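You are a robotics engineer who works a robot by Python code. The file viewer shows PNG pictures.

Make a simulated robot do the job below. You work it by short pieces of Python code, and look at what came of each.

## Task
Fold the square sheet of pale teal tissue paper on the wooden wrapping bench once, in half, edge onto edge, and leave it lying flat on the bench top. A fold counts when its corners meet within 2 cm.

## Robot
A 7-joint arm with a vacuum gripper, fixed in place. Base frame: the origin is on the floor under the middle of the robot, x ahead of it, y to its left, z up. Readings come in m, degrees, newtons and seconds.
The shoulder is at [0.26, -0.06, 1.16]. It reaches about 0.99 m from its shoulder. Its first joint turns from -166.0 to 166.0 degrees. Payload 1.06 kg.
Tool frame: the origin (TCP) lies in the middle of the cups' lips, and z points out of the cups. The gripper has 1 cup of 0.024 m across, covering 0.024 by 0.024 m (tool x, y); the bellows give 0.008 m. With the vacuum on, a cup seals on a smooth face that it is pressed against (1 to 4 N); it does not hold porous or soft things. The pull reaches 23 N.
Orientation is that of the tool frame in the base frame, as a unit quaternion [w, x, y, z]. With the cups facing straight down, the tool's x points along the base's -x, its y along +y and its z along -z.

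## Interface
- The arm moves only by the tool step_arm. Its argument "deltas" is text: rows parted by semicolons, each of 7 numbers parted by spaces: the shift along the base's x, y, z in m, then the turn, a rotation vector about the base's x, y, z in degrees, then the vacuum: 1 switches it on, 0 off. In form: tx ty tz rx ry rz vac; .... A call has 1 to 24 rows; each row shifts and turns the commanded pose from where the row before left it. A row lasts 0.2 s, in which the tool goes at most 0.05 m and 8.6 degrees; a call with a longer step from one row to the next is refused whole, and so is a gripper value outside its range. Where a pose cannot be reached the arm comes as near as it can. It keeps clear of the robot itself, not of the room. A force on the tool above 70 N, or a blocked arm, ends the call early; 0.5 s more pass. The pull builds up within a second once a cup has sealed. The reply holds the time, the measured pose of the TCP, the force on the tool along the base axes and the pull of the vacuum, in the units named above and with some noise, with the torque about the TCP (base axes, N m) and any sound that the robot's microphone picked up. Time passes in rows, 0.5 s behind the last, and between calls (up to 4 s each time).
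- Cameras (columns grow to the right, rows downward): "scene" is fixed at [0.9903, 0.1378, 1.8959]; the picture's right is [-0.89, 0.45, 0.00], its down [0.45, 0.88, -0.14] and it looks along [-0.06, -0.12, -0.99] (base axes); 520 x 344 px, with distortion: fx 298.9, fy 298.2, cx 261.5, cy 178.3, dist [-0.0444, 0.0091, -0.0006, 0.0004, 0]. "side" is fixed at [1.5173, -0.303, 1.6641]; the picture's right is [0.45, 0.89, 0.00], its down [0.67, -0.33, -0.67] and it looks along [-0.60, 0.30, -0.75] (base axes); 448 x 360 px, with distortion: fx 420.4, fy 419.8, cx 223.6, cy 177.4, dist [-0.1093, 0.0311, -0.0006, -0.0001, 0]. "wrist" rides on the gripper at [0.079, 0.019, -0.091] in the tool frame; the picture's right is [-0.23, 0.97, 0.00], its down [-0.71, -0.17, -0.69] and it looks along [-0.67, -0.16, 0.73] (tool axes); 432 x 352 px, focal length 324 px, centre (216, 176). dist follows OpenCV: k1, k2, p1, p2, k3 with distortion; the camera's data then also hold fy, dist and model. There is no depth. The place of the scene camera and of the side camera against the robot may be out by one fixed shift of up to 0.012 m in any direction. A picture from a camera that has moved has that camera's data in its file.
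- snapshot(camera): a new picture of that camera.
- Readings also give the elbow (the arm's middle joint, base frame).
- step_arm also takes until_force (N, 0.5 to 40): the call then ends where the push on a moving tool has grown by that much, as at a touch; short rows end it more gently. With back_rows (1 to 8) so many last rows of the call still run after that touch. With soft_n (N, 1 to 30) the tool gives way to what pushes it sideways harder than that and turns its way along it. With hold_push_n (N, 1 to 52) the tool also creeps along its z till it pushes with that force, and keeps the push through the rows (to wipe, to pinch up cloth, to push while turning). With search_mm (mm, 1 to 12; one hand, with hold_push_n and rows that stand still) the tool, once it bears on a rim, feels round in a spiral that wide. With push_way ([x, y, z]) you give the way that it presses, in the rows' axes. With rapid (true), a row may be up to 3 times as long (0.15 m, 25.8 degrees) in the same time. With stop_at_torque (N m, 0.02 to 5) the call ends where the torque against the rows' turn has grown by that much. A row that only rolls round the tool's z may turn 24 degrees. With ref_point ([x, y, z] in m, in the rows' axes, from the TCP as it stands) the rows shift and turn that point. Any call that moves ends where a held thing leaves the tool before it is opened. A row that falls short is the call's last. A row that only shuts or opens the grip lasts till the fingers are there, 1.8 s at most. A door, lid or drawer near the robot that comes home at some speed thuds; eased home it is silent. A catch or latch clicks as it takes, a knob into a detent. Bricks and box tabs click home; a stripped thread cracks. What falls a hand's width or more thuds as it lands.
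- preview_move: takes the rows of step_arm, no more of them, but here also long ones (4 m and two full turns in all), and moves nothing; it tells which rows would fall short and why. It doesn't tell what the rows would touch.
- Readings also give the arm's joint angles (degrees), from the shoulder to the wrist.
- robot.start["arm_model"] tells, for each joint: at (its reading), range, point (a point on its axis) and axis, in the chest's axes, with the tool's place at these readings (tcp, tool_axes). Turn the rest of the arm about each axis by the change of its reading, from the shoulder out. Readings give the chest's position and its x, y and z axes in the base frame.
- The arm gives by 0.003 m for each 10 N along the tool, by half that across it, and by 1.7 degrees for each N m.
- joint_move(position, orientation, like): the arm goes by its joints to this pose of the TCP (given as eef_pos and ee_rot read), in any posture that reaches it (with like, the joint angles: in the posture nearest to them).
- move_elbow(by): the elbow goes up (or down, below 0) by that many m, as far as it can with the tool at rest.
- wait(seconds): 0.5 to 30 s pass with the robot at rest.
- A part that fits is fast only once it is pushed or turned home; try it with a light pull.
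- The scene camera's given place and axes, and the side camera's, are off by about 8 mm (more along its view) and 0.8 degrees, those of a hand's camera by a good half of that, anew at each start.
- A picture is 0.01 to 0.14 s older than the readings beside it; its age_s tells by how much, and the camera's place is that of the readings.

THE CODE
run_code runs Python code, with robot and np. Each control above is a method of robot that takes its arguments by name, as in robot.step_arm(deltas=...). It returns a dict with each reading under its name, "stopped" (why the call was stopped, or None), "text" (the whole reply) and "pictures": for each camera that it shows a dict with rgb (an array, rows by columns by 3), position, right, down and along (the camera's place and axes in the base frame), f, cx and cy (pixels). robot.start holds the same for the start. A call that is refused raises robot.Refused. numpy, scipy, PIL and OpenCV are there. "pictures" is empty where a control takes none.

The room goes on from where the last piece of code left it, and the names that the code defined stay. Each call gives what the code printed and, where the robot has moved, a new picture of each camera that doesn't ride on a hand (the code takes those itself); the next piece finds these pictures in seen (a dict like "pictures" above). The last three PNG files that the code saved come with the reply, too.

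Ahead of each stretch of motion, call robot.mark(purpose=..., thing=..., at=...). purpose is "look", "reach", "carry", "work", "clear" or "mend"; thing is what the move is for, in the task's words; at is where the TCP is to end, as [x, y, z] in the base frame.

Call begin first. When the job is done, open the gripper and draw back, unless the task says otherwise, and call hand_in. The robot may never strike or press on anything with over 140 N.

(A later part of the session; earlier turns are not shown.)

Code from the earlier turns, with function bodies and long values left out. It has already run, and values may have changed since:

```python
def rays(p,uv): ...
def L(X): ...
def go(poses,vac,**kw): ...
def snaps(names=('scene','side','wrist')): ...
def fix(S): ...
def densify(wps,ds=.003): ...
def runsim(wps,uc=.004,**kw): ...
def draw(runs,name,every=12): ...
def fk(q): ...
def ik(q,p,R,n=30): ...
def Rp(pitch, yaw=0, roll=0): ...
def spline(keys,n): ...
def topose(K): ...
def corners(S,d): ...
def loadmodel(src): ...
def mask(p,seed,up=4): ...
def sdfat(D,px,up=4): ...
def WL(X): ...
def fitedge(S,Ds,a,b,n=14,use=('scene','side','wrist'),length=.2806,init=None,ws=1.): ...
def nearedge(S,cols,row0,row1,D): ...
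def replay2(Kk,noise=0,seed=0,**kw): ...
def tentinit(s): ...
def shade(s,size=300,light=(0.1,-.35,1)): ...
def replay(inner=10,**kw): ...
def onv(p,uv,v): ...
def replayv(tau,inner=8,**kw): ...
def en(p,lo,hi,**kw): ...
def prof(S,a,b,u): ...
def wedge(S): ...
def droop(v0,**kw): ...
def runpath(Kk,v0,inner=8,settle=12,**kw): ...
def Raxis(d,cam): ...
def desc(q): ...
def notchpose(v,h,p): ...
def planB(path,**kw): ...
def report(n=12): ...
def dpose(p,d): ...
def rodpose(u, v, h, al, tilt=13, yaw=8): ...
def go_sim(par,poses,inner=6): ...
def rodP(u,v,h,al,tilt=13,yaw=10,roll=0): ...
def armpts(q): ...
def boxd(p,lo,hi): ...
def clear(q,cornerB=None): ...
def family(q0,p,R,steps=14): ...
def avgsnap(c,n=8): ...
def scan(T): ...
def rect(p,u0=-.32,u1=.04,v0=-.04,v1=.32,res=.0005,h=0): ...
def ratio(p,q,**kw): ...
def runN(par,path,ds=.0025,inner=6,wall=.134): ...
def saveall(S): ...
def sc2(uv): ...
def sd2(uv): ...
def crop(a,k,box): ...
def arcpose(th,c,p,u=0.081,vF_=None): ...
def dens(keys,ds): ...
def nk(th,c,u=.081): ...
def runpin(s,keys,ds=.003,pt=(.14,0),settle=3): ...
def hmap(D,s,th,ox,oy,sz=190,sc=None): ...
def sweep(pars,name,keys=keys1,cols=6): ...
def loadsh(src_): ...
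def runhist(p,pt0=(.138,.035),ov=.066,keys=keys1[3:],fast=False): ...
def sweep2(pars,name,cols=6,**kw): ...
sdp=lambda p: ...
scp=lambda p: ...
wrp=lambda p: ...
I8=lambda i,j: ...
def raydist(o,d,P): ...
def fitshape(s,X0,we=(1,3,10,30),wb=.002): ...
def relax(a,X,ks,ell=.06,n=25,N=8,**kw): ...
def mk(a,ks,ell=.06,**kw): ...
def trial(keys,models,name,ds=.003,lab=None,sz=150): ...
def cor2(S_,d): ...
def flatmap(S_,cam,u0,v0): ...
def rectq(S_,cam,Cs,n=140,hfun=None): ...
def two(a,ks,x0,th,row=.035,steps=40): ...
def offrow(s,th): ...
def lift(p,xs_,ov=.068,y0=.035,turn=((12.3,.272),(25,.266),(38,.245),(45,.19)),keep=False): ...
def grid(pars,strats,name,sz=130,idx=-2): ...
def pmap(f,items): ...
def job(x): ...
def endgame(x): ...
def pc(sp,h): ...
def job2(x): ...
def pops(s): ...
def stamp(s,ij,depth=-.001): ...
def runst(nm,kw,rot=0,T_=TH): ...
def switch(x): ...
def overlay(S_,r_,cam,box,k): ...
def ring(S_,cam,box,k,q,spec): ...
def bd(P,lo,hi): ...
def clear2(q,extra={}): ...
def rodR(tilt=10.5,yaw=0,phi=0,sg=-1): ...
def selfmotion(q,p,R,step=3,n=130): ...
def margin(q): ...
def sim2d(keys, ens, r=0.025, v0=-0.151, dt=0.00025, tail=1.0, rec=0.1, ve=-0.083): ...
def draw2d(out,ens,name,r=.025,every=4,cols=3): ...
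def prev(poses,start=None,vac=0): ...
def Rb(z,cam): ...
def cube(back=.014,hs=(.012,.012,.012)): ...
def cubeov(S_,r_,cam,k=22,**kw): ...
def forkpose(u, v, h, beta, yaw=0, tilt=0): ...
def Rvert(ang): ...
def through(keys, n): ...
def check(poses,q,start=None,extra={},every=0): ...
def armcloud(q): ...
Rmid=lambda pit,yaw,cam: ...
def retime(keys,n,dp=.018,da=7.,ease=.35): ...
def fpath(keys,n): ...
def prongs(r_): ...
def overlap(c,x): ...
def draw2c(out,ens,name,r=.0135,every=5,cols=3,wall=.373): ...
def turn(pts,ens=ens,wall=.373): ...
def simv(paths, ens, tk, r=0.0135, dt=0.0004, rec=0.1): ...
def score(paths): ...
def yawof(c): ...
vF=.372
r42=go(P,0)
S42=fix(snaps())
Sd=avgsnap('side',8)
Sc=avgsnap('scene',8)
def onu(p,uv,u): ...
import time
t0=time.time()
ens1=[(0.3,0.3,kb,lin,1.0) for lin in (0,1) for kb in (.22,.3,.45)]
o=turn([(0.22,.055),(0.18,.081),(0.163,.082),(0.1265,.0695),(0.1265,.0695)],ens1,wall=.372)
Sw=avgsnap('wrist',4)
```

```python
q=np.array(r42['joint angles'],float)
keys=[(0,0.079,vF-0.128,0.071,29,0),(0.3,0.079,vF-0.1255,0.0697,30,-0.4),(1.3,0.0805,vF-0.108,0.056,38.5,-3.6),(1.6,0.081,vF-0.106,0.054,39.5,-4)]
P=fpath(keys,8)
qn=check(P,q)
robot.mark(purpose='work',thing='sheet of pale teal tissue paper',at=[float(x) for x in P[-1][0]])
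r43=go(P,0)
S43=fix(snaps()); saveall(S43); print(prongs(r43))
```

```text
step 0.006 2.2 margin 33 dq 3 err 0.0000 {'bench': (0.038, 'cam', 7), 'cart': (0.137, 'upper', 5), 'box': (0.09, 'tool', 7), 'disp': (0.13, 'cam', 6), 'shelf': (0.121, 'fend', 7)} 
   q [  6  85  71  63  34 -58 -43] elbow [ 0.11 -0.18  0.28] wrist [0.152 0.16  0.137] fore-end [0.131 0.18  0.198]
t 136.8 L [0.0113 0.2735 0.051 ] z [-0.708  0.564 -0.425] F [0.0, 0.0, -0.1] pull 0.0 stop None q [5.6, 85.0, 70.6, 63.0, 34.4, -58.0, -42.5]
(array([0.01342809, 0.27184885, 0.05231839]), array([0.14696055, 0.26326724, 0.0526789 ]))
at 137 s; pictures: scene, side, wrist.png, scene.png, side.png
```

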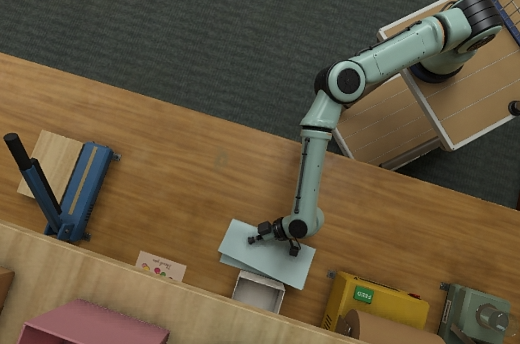

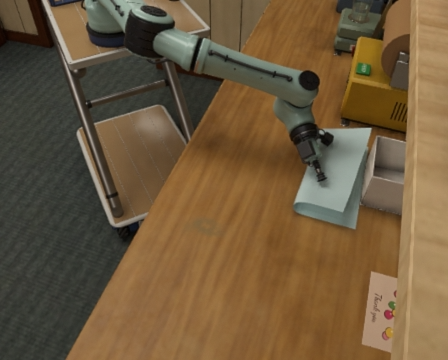

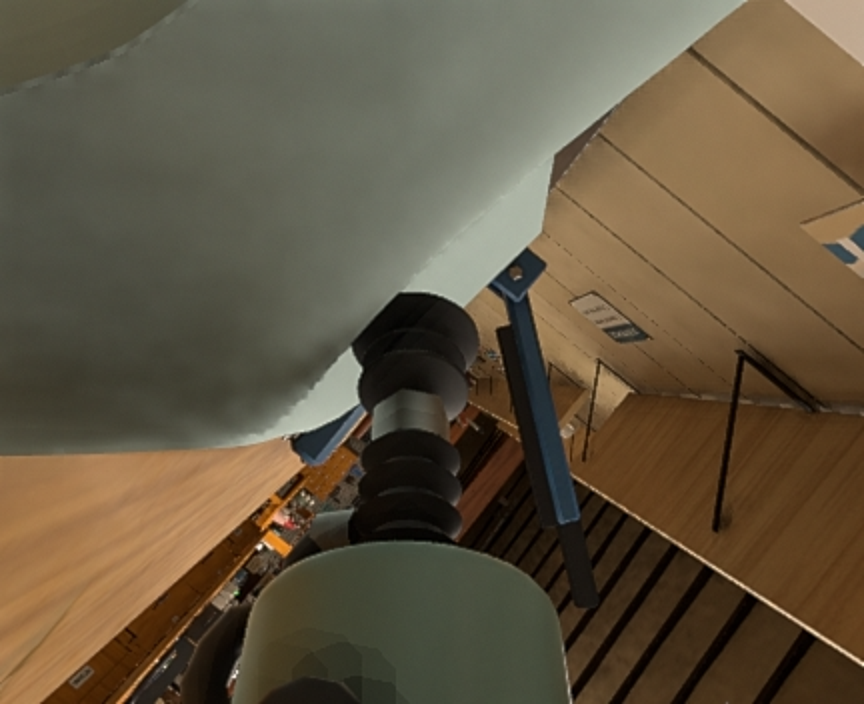

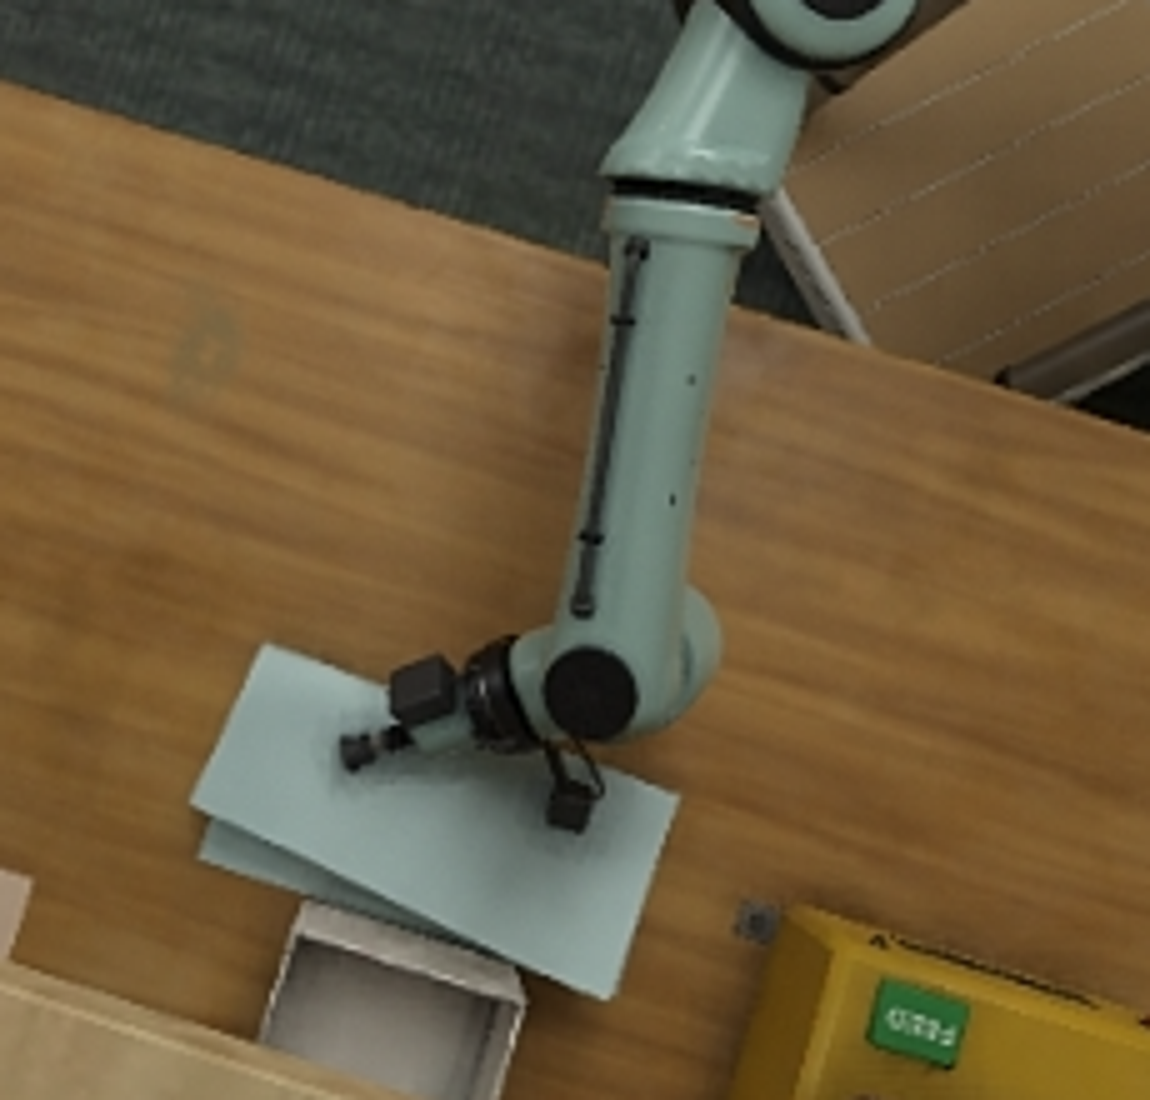

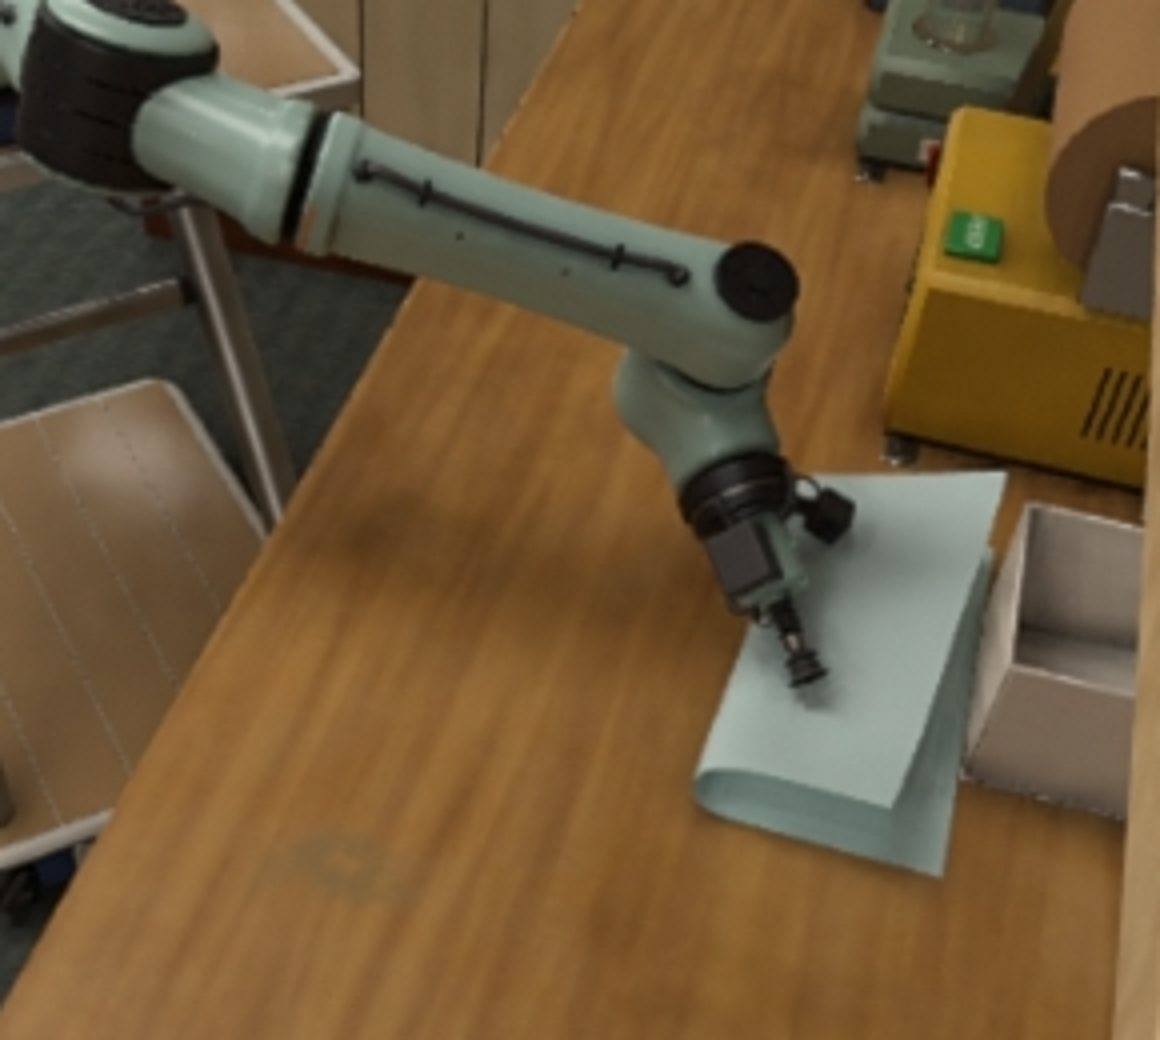

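```python
c=corners(S43,{'A':((191,802),(892,808)),'B':((607,999),(1006,472)),'D':((197,858),(943,878)),'foldL':((268,644),(694,790))})
print(np.linalg.norm(c['A']-c['B']))
Sd=avgsnap('side',8);Sc=avgsnap('scene',8)
crop(Sd['rgb'],10,(280,110,385,235)).save('a.png');crop(Sc['rgb'],10,(210,205,325,300)).save('b.png')
for u in (.205,.21,.215): print(onu(Sc,sc2((679,797)),u).round(4))
for px,u in [((892,808),-.074),((800,780),-.07),((740,768),-.067),((705,772),-.065),((694,790),-.064),((703,807),-.064),((750,828),-.064)]:
    print(px,onu(Sd,sd2(px),u).round(4))
```

```text
A [-0.0729  0.3299  0.0573] [0.0006 0.0006]
B [0.1983 0.3611 0.0769] [0.0002 0.0002]
D [-0.0641  0.3709 -0.0009] [0.0004 0.0004]
foldL [-0.0618  0.2259  0.0156] [0.0003 0.0003]
0.2736744478216132
[0.205  0.2357 0.0789]
[0.21   0.237  0.0537]
[0.215  0.2382 0.0286]
(892, 808) [-0.074   0.3304  0.0587]
(800, 780) [-0.07    0.2804  0.0573]
(740, 768) [-0.067   0.248   0.0508]
(705, 772) [-0.065   0.2301  0.0375]
(694, 790) [-0.064   0.2263  0.0185]
(703, 807) [-0.064   0.2333  0.0057]
(750, 828) [-0.064   0.2617 -0.0019]
at 137 s; pictures: a.png, b.png
```

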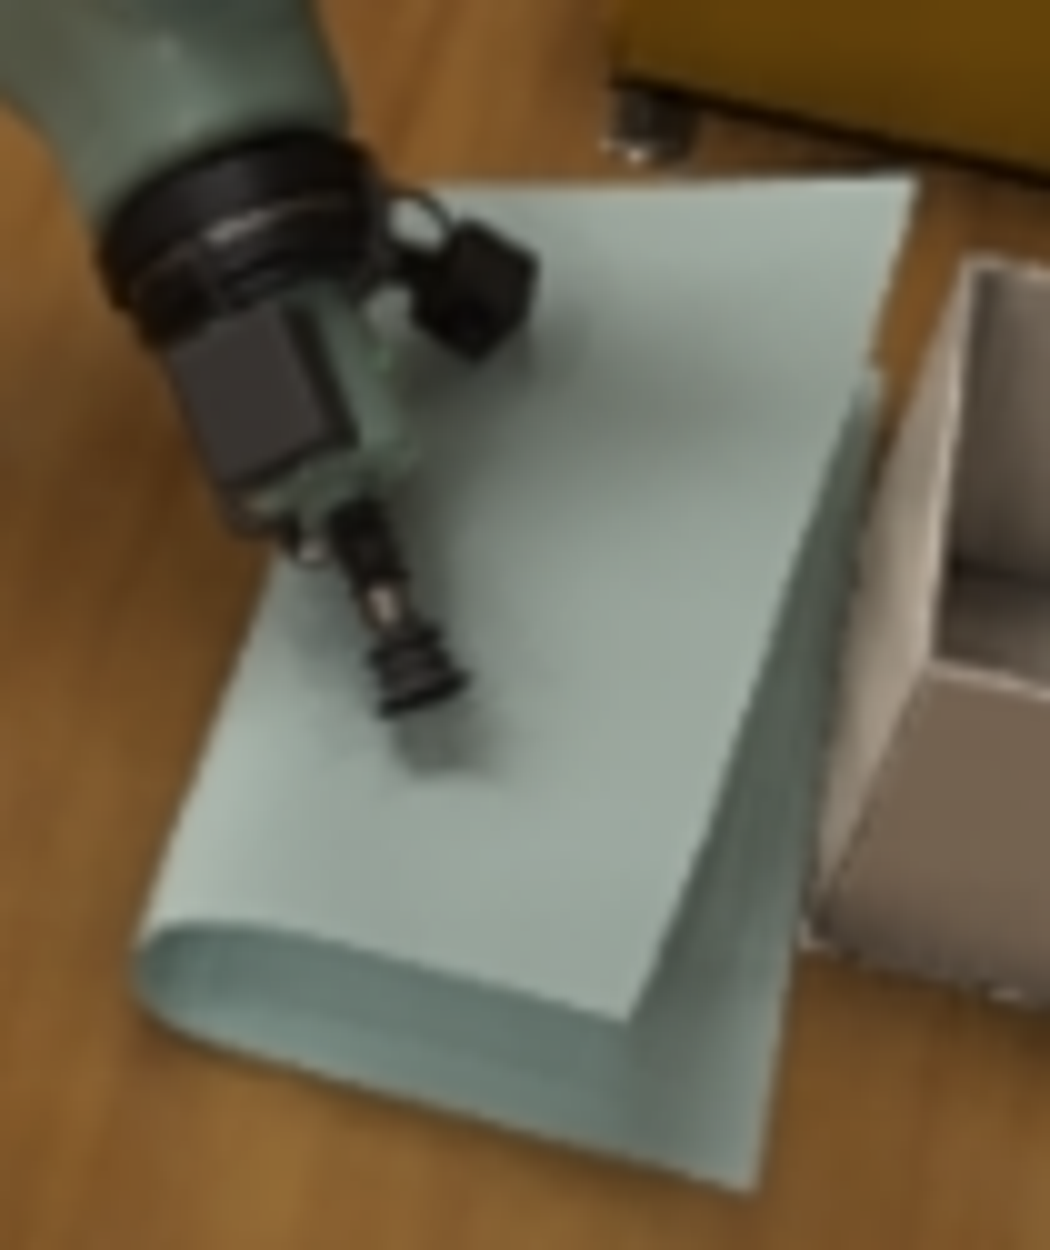

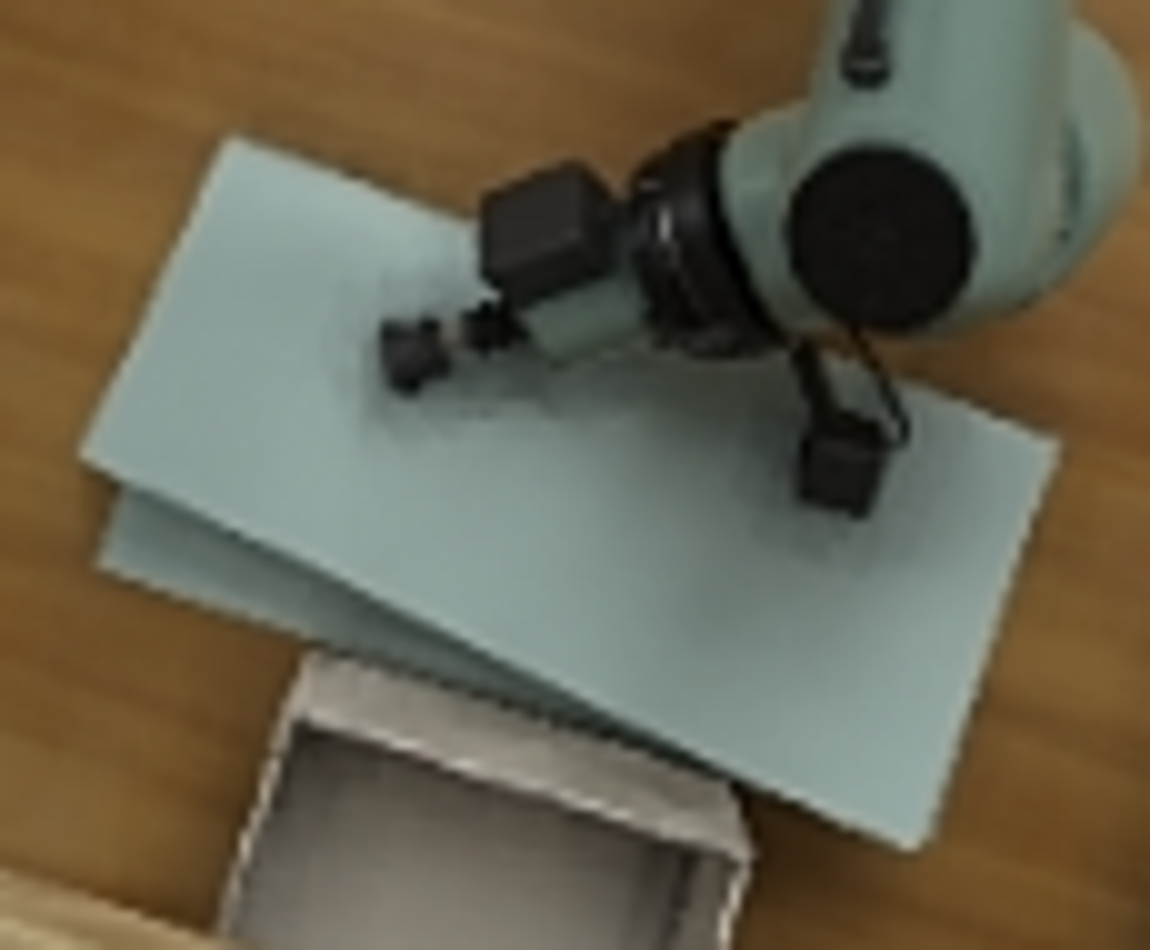

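```python
q=np.array(r43['joint angles'],float)
keys=[(0,0.081,vF-0.106,0.054,39.5,-4,0),(0.3,0.0812,vF-0.104,0.0527,40.2,-4.9,.2),(1.15,0.0828,vF-0.0938,0.0415,45,-9.2,1.4),(1.4,0.083,vF-0.0925,0.0395,45.5,-9.6,1.6)]
P=fpath(keys,7)
qn=check(P,q)
robot.mark(purpose='work',thing='sheet of pale teal tissue paper',at=[float(x) for x in P[-1][0]])
r44=go(P,0)
S44=fix(snaps()); saveall(S44); print(prongs(r44))
```

```text
step 0.006 1.9 margin 31 dq 3 err 0.0000 {'bench': (0.025, 'cam', 6), 'cart': (0.134, 'upper', 5), 'box': (0.07, 'tool', 6), 'disp': (0.127, 'cam', 5), 'shelf': (0.111, 'fend', 6)} 
   q [  3  87  71  56  41 -51 -56] elbow [ 0.12 -0.17  0.27] wrist [0.142 0.177 0.135] fore-end [0.112 0.194 0.193]
t 138.9 L [0.0143 0.2939 0.0335] z [-0.643  0.579 -0.501] F [0.2, -0.8, -0.1] pull 0.1 stop None q [3.6, 87.0, 71.7, 55.6, 41.0, -51.4, -56.1]
(array([0.01623538, 0.29216387, 0.03504746]), array([0.14825779, 0.27086629, 0.03965052]))
at 139 s; pictures: scene, side, wrist.png, scene.png, side.png
```

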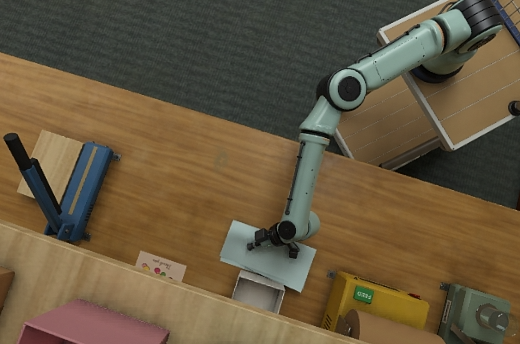

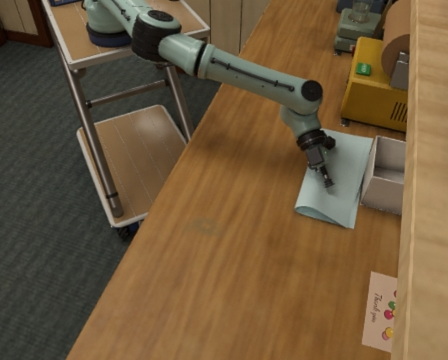

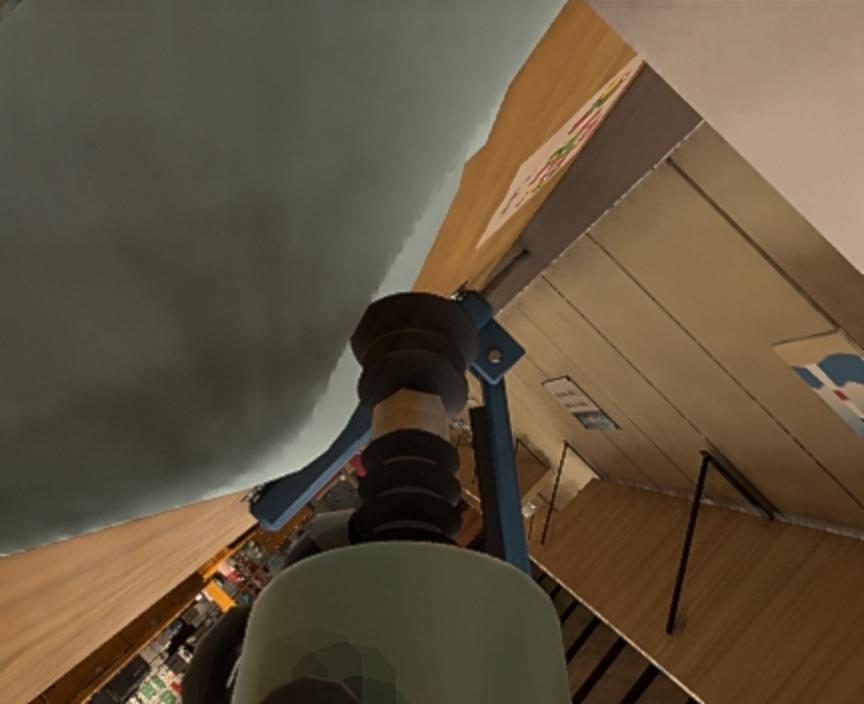

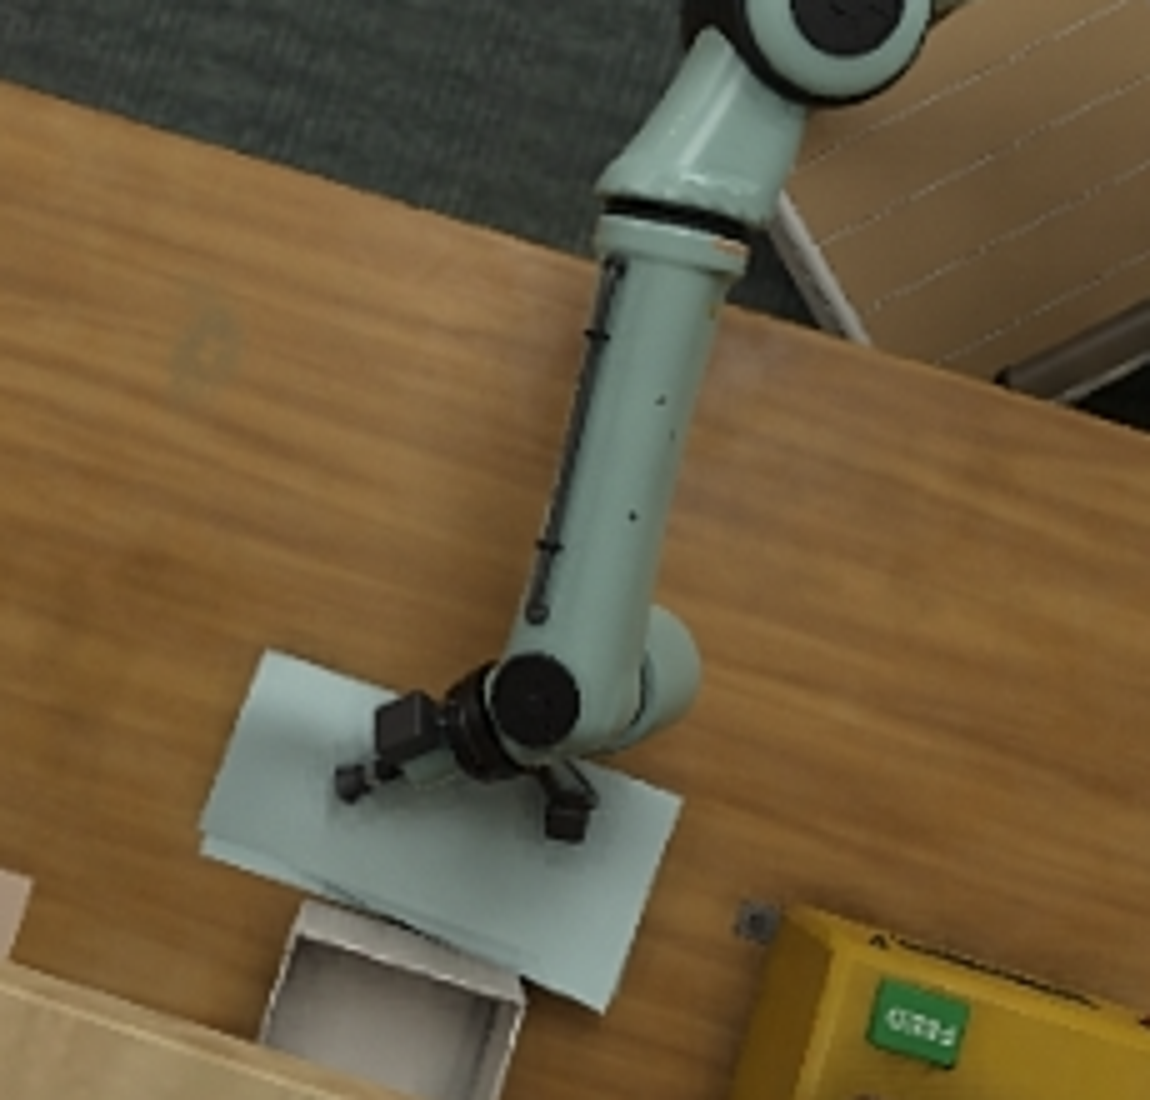

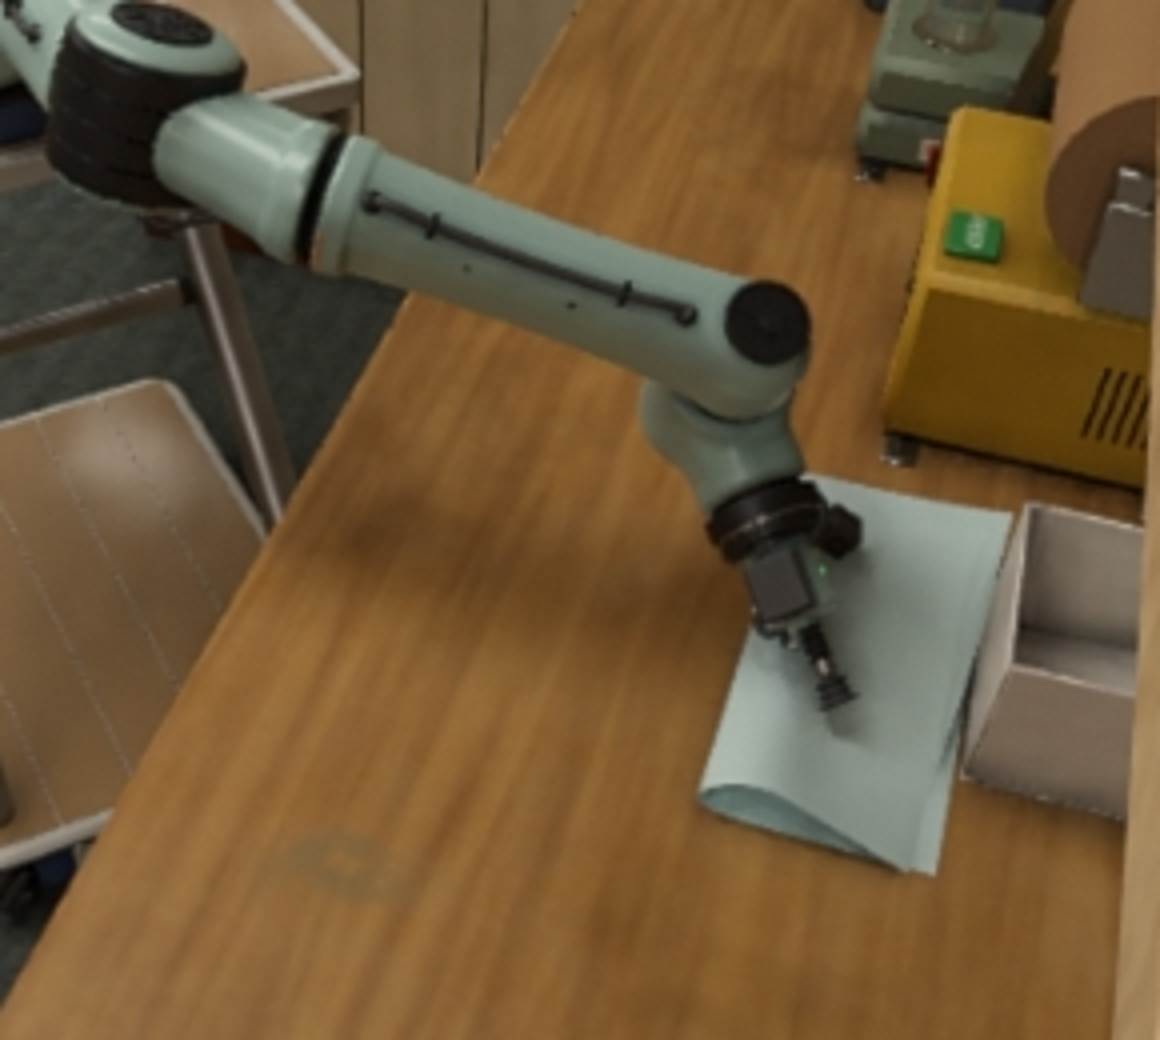

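```python
c=corners(S44,{'A':((200,830),(908,870)),'B':((604,1014),(1012,513)),'D':((201,853),(936,874)),'foldL':((267,649),(699,797)),'foldR':((683,800),(800,474))})
print(np.linalg.norm(c['A']-c['B']))
Sd=avgsnap('side',8);Sc=avgsnap('scene',8)
crop(Sd['rgb'],10,(280,110,385,235)).save('a.png');crop(Sc['rgb'],10,(210,205,325,300)).save('b.png')
for px,u in [((908,870),-.07),((840,835),-.068),((780,797),-.067),((740,785),-.065),((710,788),-.064),((699,797),-.064),((715,812),-.064),((750,825),-.064)]:
    print(px,onu(Sd,sd2(px),u).round(4))
```

```text
A [-0.0675  0.3519  0.0026] [0.0006 0.0006]
B [0.2062 0.3757 0.0396] [0.0012 0.0012]
D [-0.0626  0.367  -0.0009] [0.0002 0.0002]
foldL [-0.0618  0.2294  0.0107] [0.0004 0.0004]
foldR [0.2196 0.2384 0.02  ] [0.0012 0.0012]
0.2772503187503975
(908, 870) [-0.07    0.3509  0.0056]
(840, 835) [-0.068   0.3099  0.0178]
(780, 797) [-0.067   0.2728  0.0354]
(740, 785) [-0.065   0.2503  0.0343]
(710, 788) [-0.064   0.2347  0.0238]
(699, 797) [-0.064   0.2299  0.0135]
(715, 812) [-0.064   0.2405  0.0041]
(750, 825) [-0.064   0.2612  0.0008]
at 139 s; pictures: a.png, b.png
```

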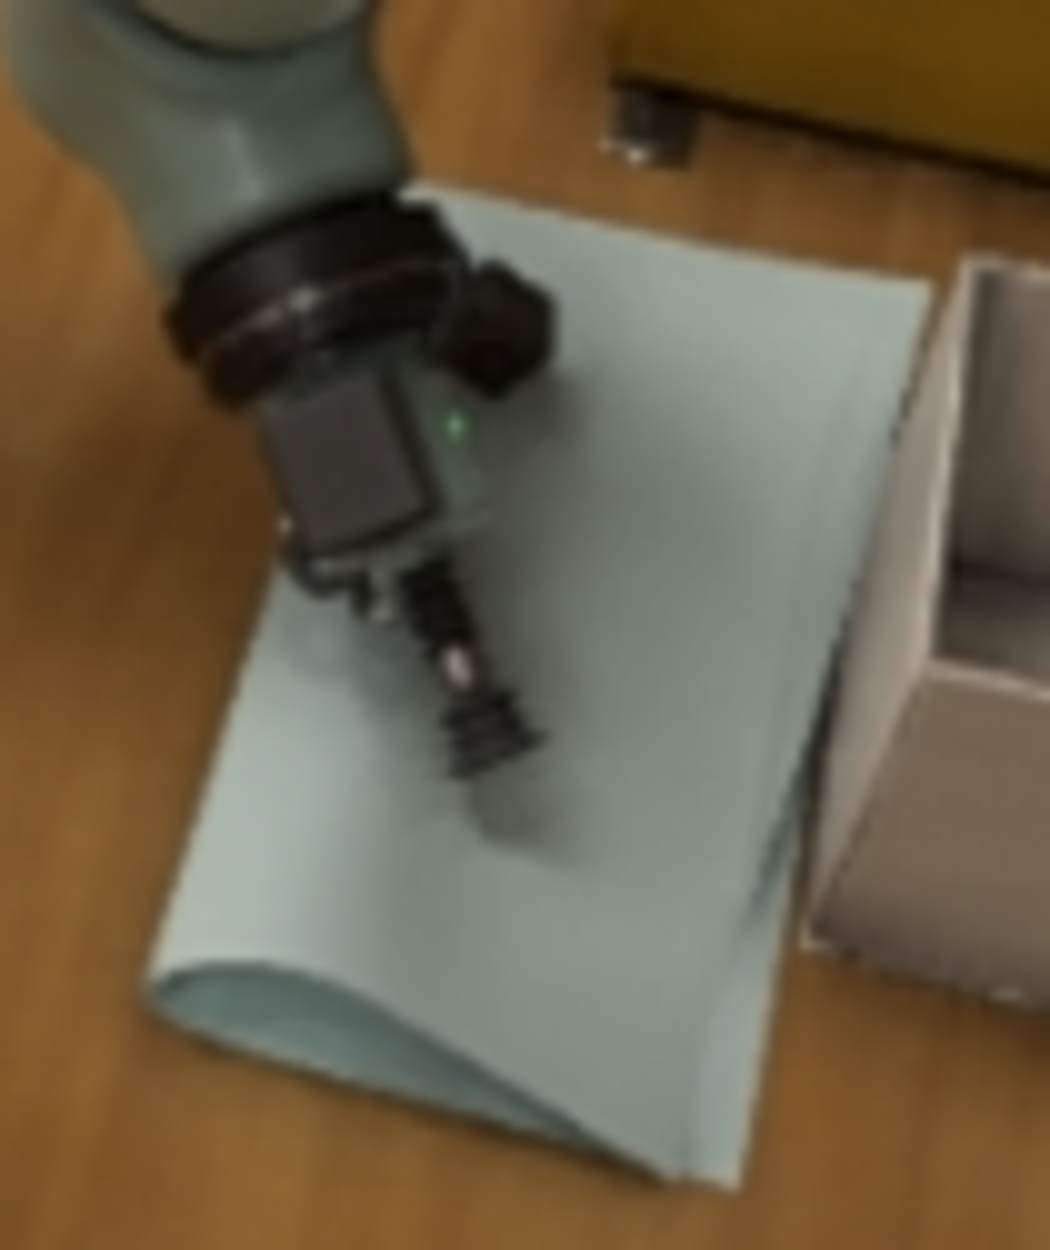

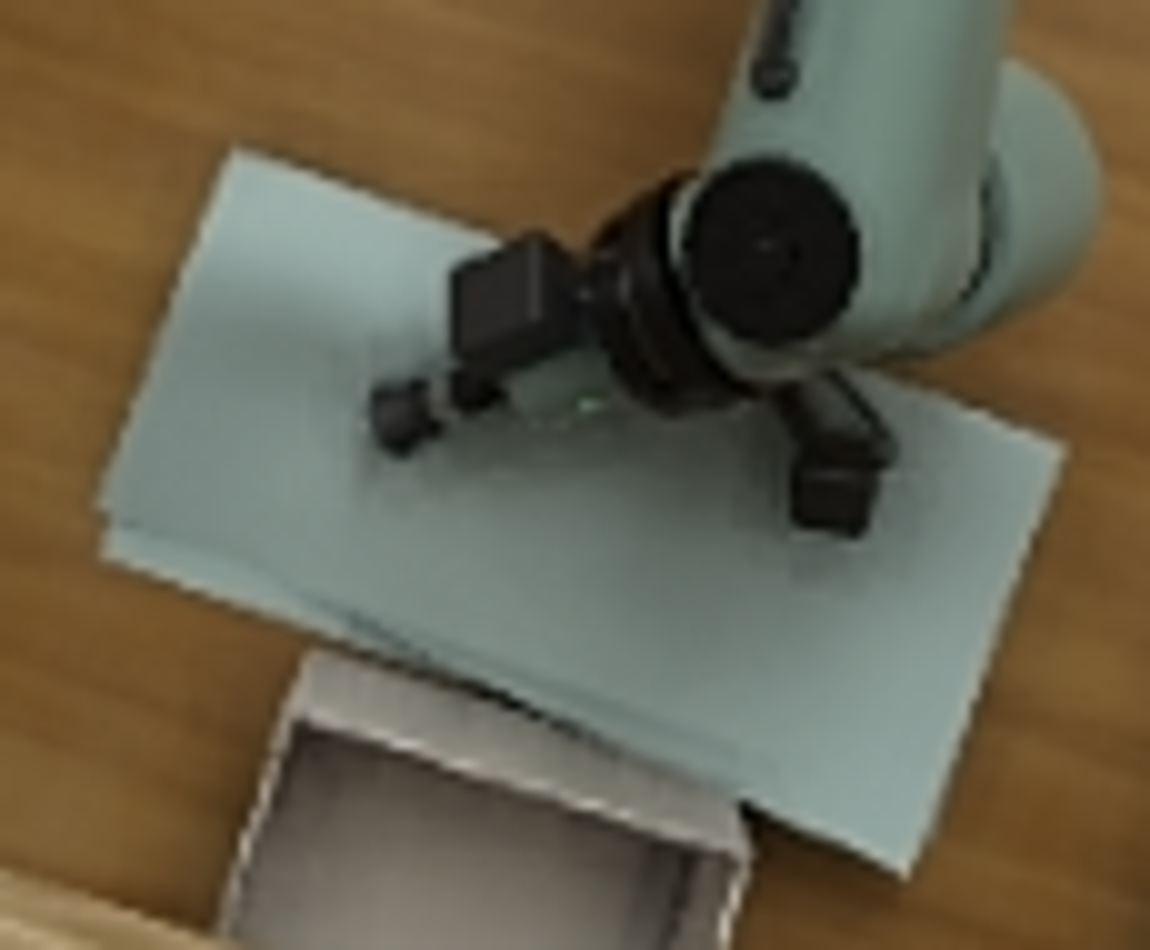

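```python
q=np.array(r44['joint angles'],float)
keys=[(0,0.083,vF-0.0925,0.0395,45.5,-9.6,1.6),(0.3,0.0831,vF-0.0924,0.0378,46,-9.9,1.6),(1.15,0.084,vF-0.0917,0.0245,49.3,-12.2,2.0),(1.4,0.084,vF-0.0915,0.023,49.5,-12.5,2.0)]
P=fpath(keys,7)
qn=check(P,q)
robot.mark(purpose='work',thing='sheet of pale teal tissue paper',at=[float(x) for x in P[-1][0]])
r45=go(P,0)
S45=fix(snaps()); saveall(S45); print(prongs(r45))
```

```text
step 0.004 1.2 margin 30 dq 2 err 0.0000 {'bench': (0.009, 'cam', 6), 'cart': (0.13, 'upper', 5), 'box': (0.066, 'tool', 5), 'disp': (0.126, 'cam', 3), 'shelf': (0.112, 'fend', 0)} 
   q [  3  88  71  53  44 -49 -64] elbow [ 0.12 -0.16  0.26] wrist [0.139 0.182 0.125] fore-end [0.104 0.197 0.181]
t 140.9 L [0.0152 0.2975 0.0179] z [-0.614  0.58  -0.536] F [0.2, -0.2, 0.3] pull 0.1 stop None q [2.6, 88.1, 71.0, 52.4, 44.6, -48.9, -63.5]
(array([0.01707189, 0.29576748, 0.01955336]), array([0.14766423, 0.26707176, 0.02473855]))
at 141 s; pictures: scene, side, wrist.png, scene.png, side.png
```

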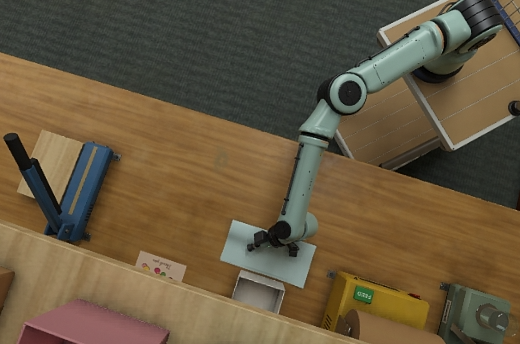

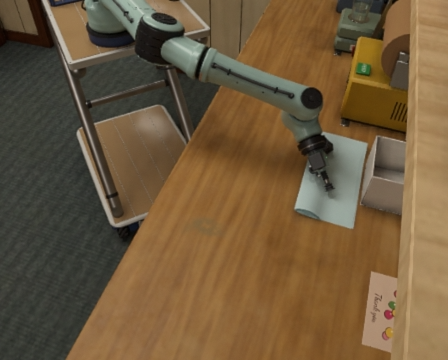

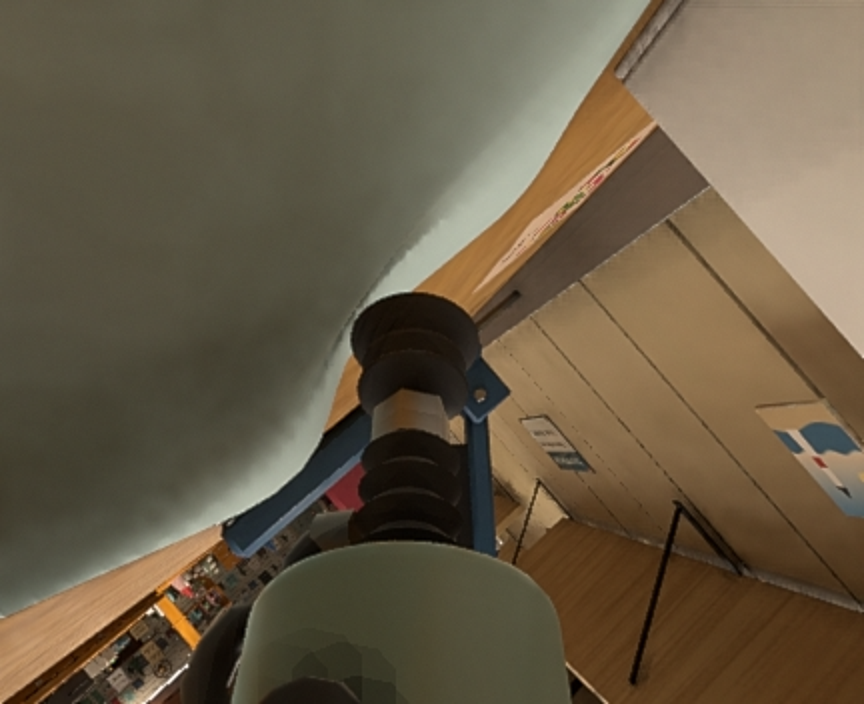

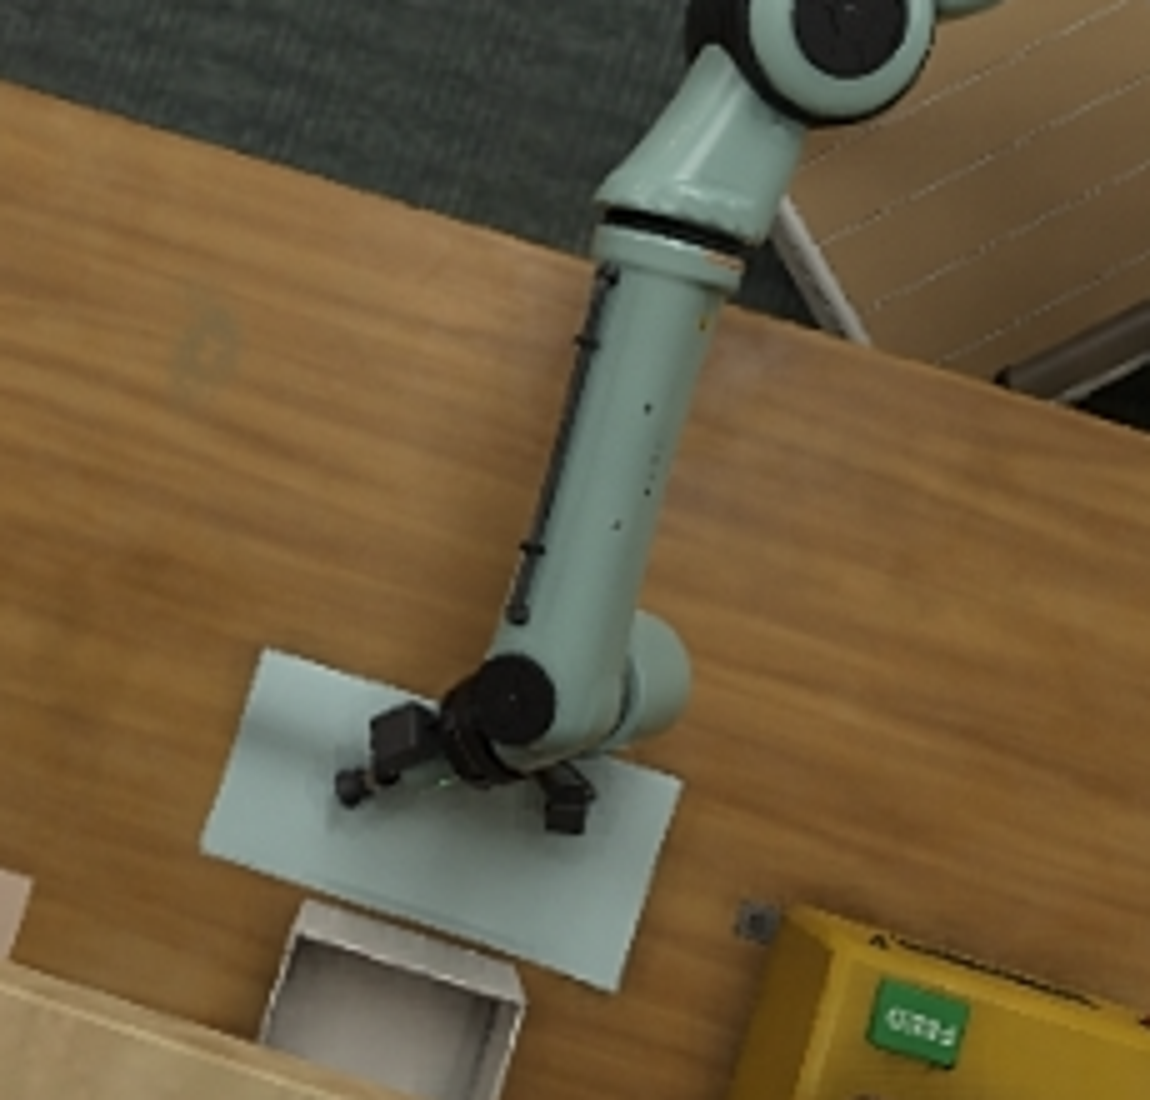

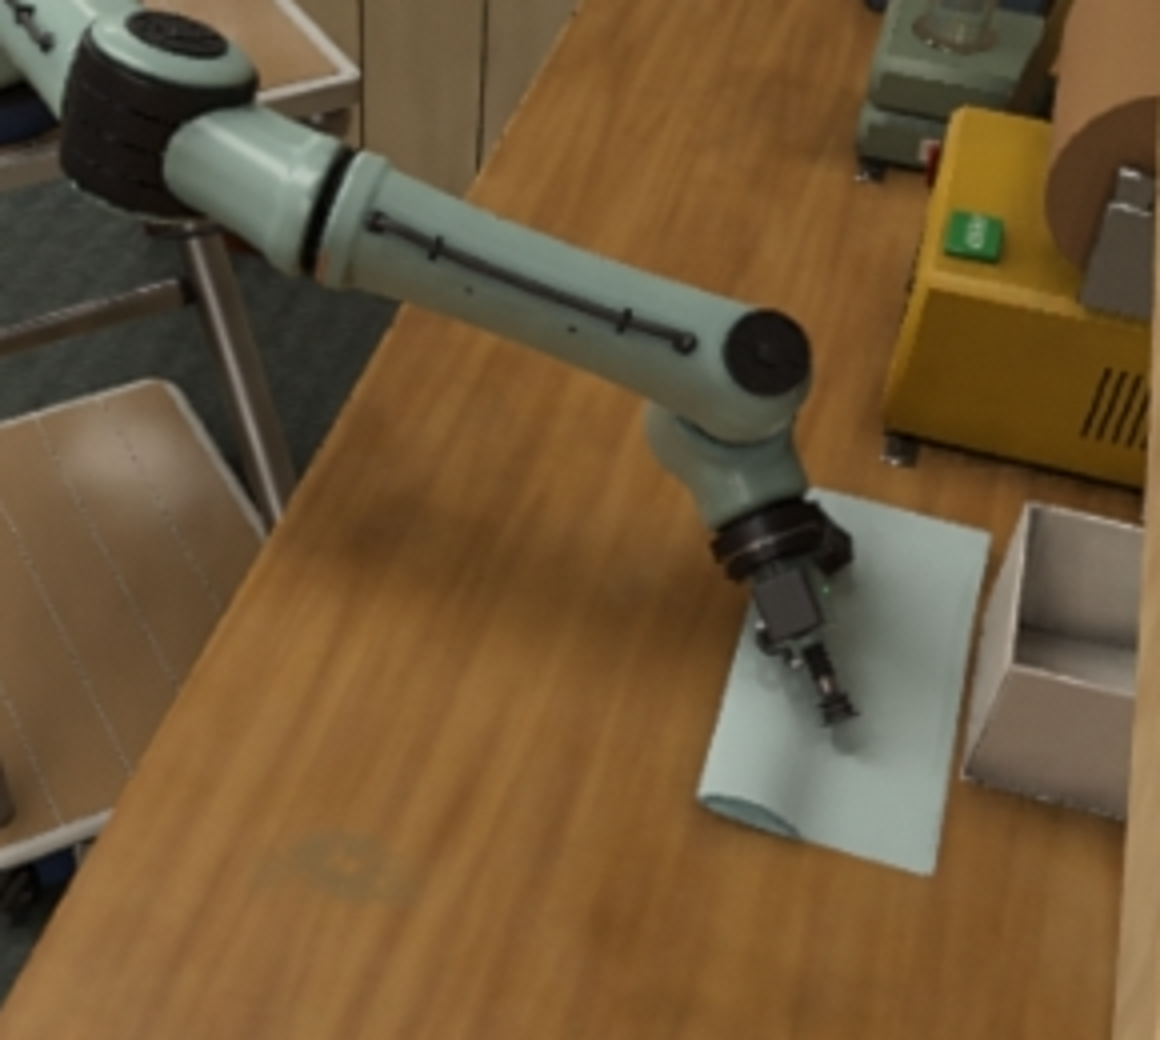

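```python
c=corners(S45,{'AD':((200,851),(933,875)),'B':((615,993),(992,533)),'foldL':((264,648),(697,799)),'foldR':((683,781),(800,486))})
Sd=avgsnap('side',8);Sc=avgsnap('scene',8)
crop(Sd['rgb'],10,(280,110,385,235)).save('a.png');crop(Sc['rgb'],10,(210,205,325,300)).save('b.png')
for px,u in [((803,838),-.064),((770,810),-.064),((740,797),-.064),((710,793),-.064),((697,799),-.064),((715,812),-.064),((750,827),-.064)]:
    print(px,onu(Sd,sd2(px),u).round(4))
print(r45['text'])
```

```text
AD [-0.0637  0.3657 -0.0011] [0. 0.]
B [0.2144 0.3679 0.0121] [0. 0.]
foldL [-0.0638  0.229   0.0111] [0.0001 0.0001]
foldR [0.2187 0.2338 0.0099] [0.0052 0.0052]
(803, 838) [-0.064   0.2915  0.0017]
(770, 810) [-0.064   0.2696  0.0185]
(740, 797) [-0.064   0.2519  0.0229]
(710, 793) [-0.064   0.2353  0.0195]
(697, 799) [-0.064   0.229   0.0113]
(715, 812) [-0.064   0.2405  0.0041]
(750, 827) [-0.064   0.2615 -0.001 ]
time: 140.9
eef_pos: [1.0769, 0.2061, 0.9187]
ee_rot: [0.459, 0.289, 0.827, 0.145]
contact_force: [0.2, -0.2, 0.3]
torque: [0.01, 0.0, -0.02]
pull: 0.1
joint angles: [2.6, 88.1, 71.0, 52.4, 44.6, -48.9, -63.5]
elbow: [0.6762, -0.0387, 1.1632]
joints allow a turn about the tool's z of: [270.0, -120.0]
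chest position: [0.2615, 0.0012, 1.1599]
chest axes: [[1.0, 0.0, -0.0014], [0.0, 1.0, -0.0001], [0.0014, 0.0001, 1.0]]
at 141 s; pictures: a.png, b.png
```

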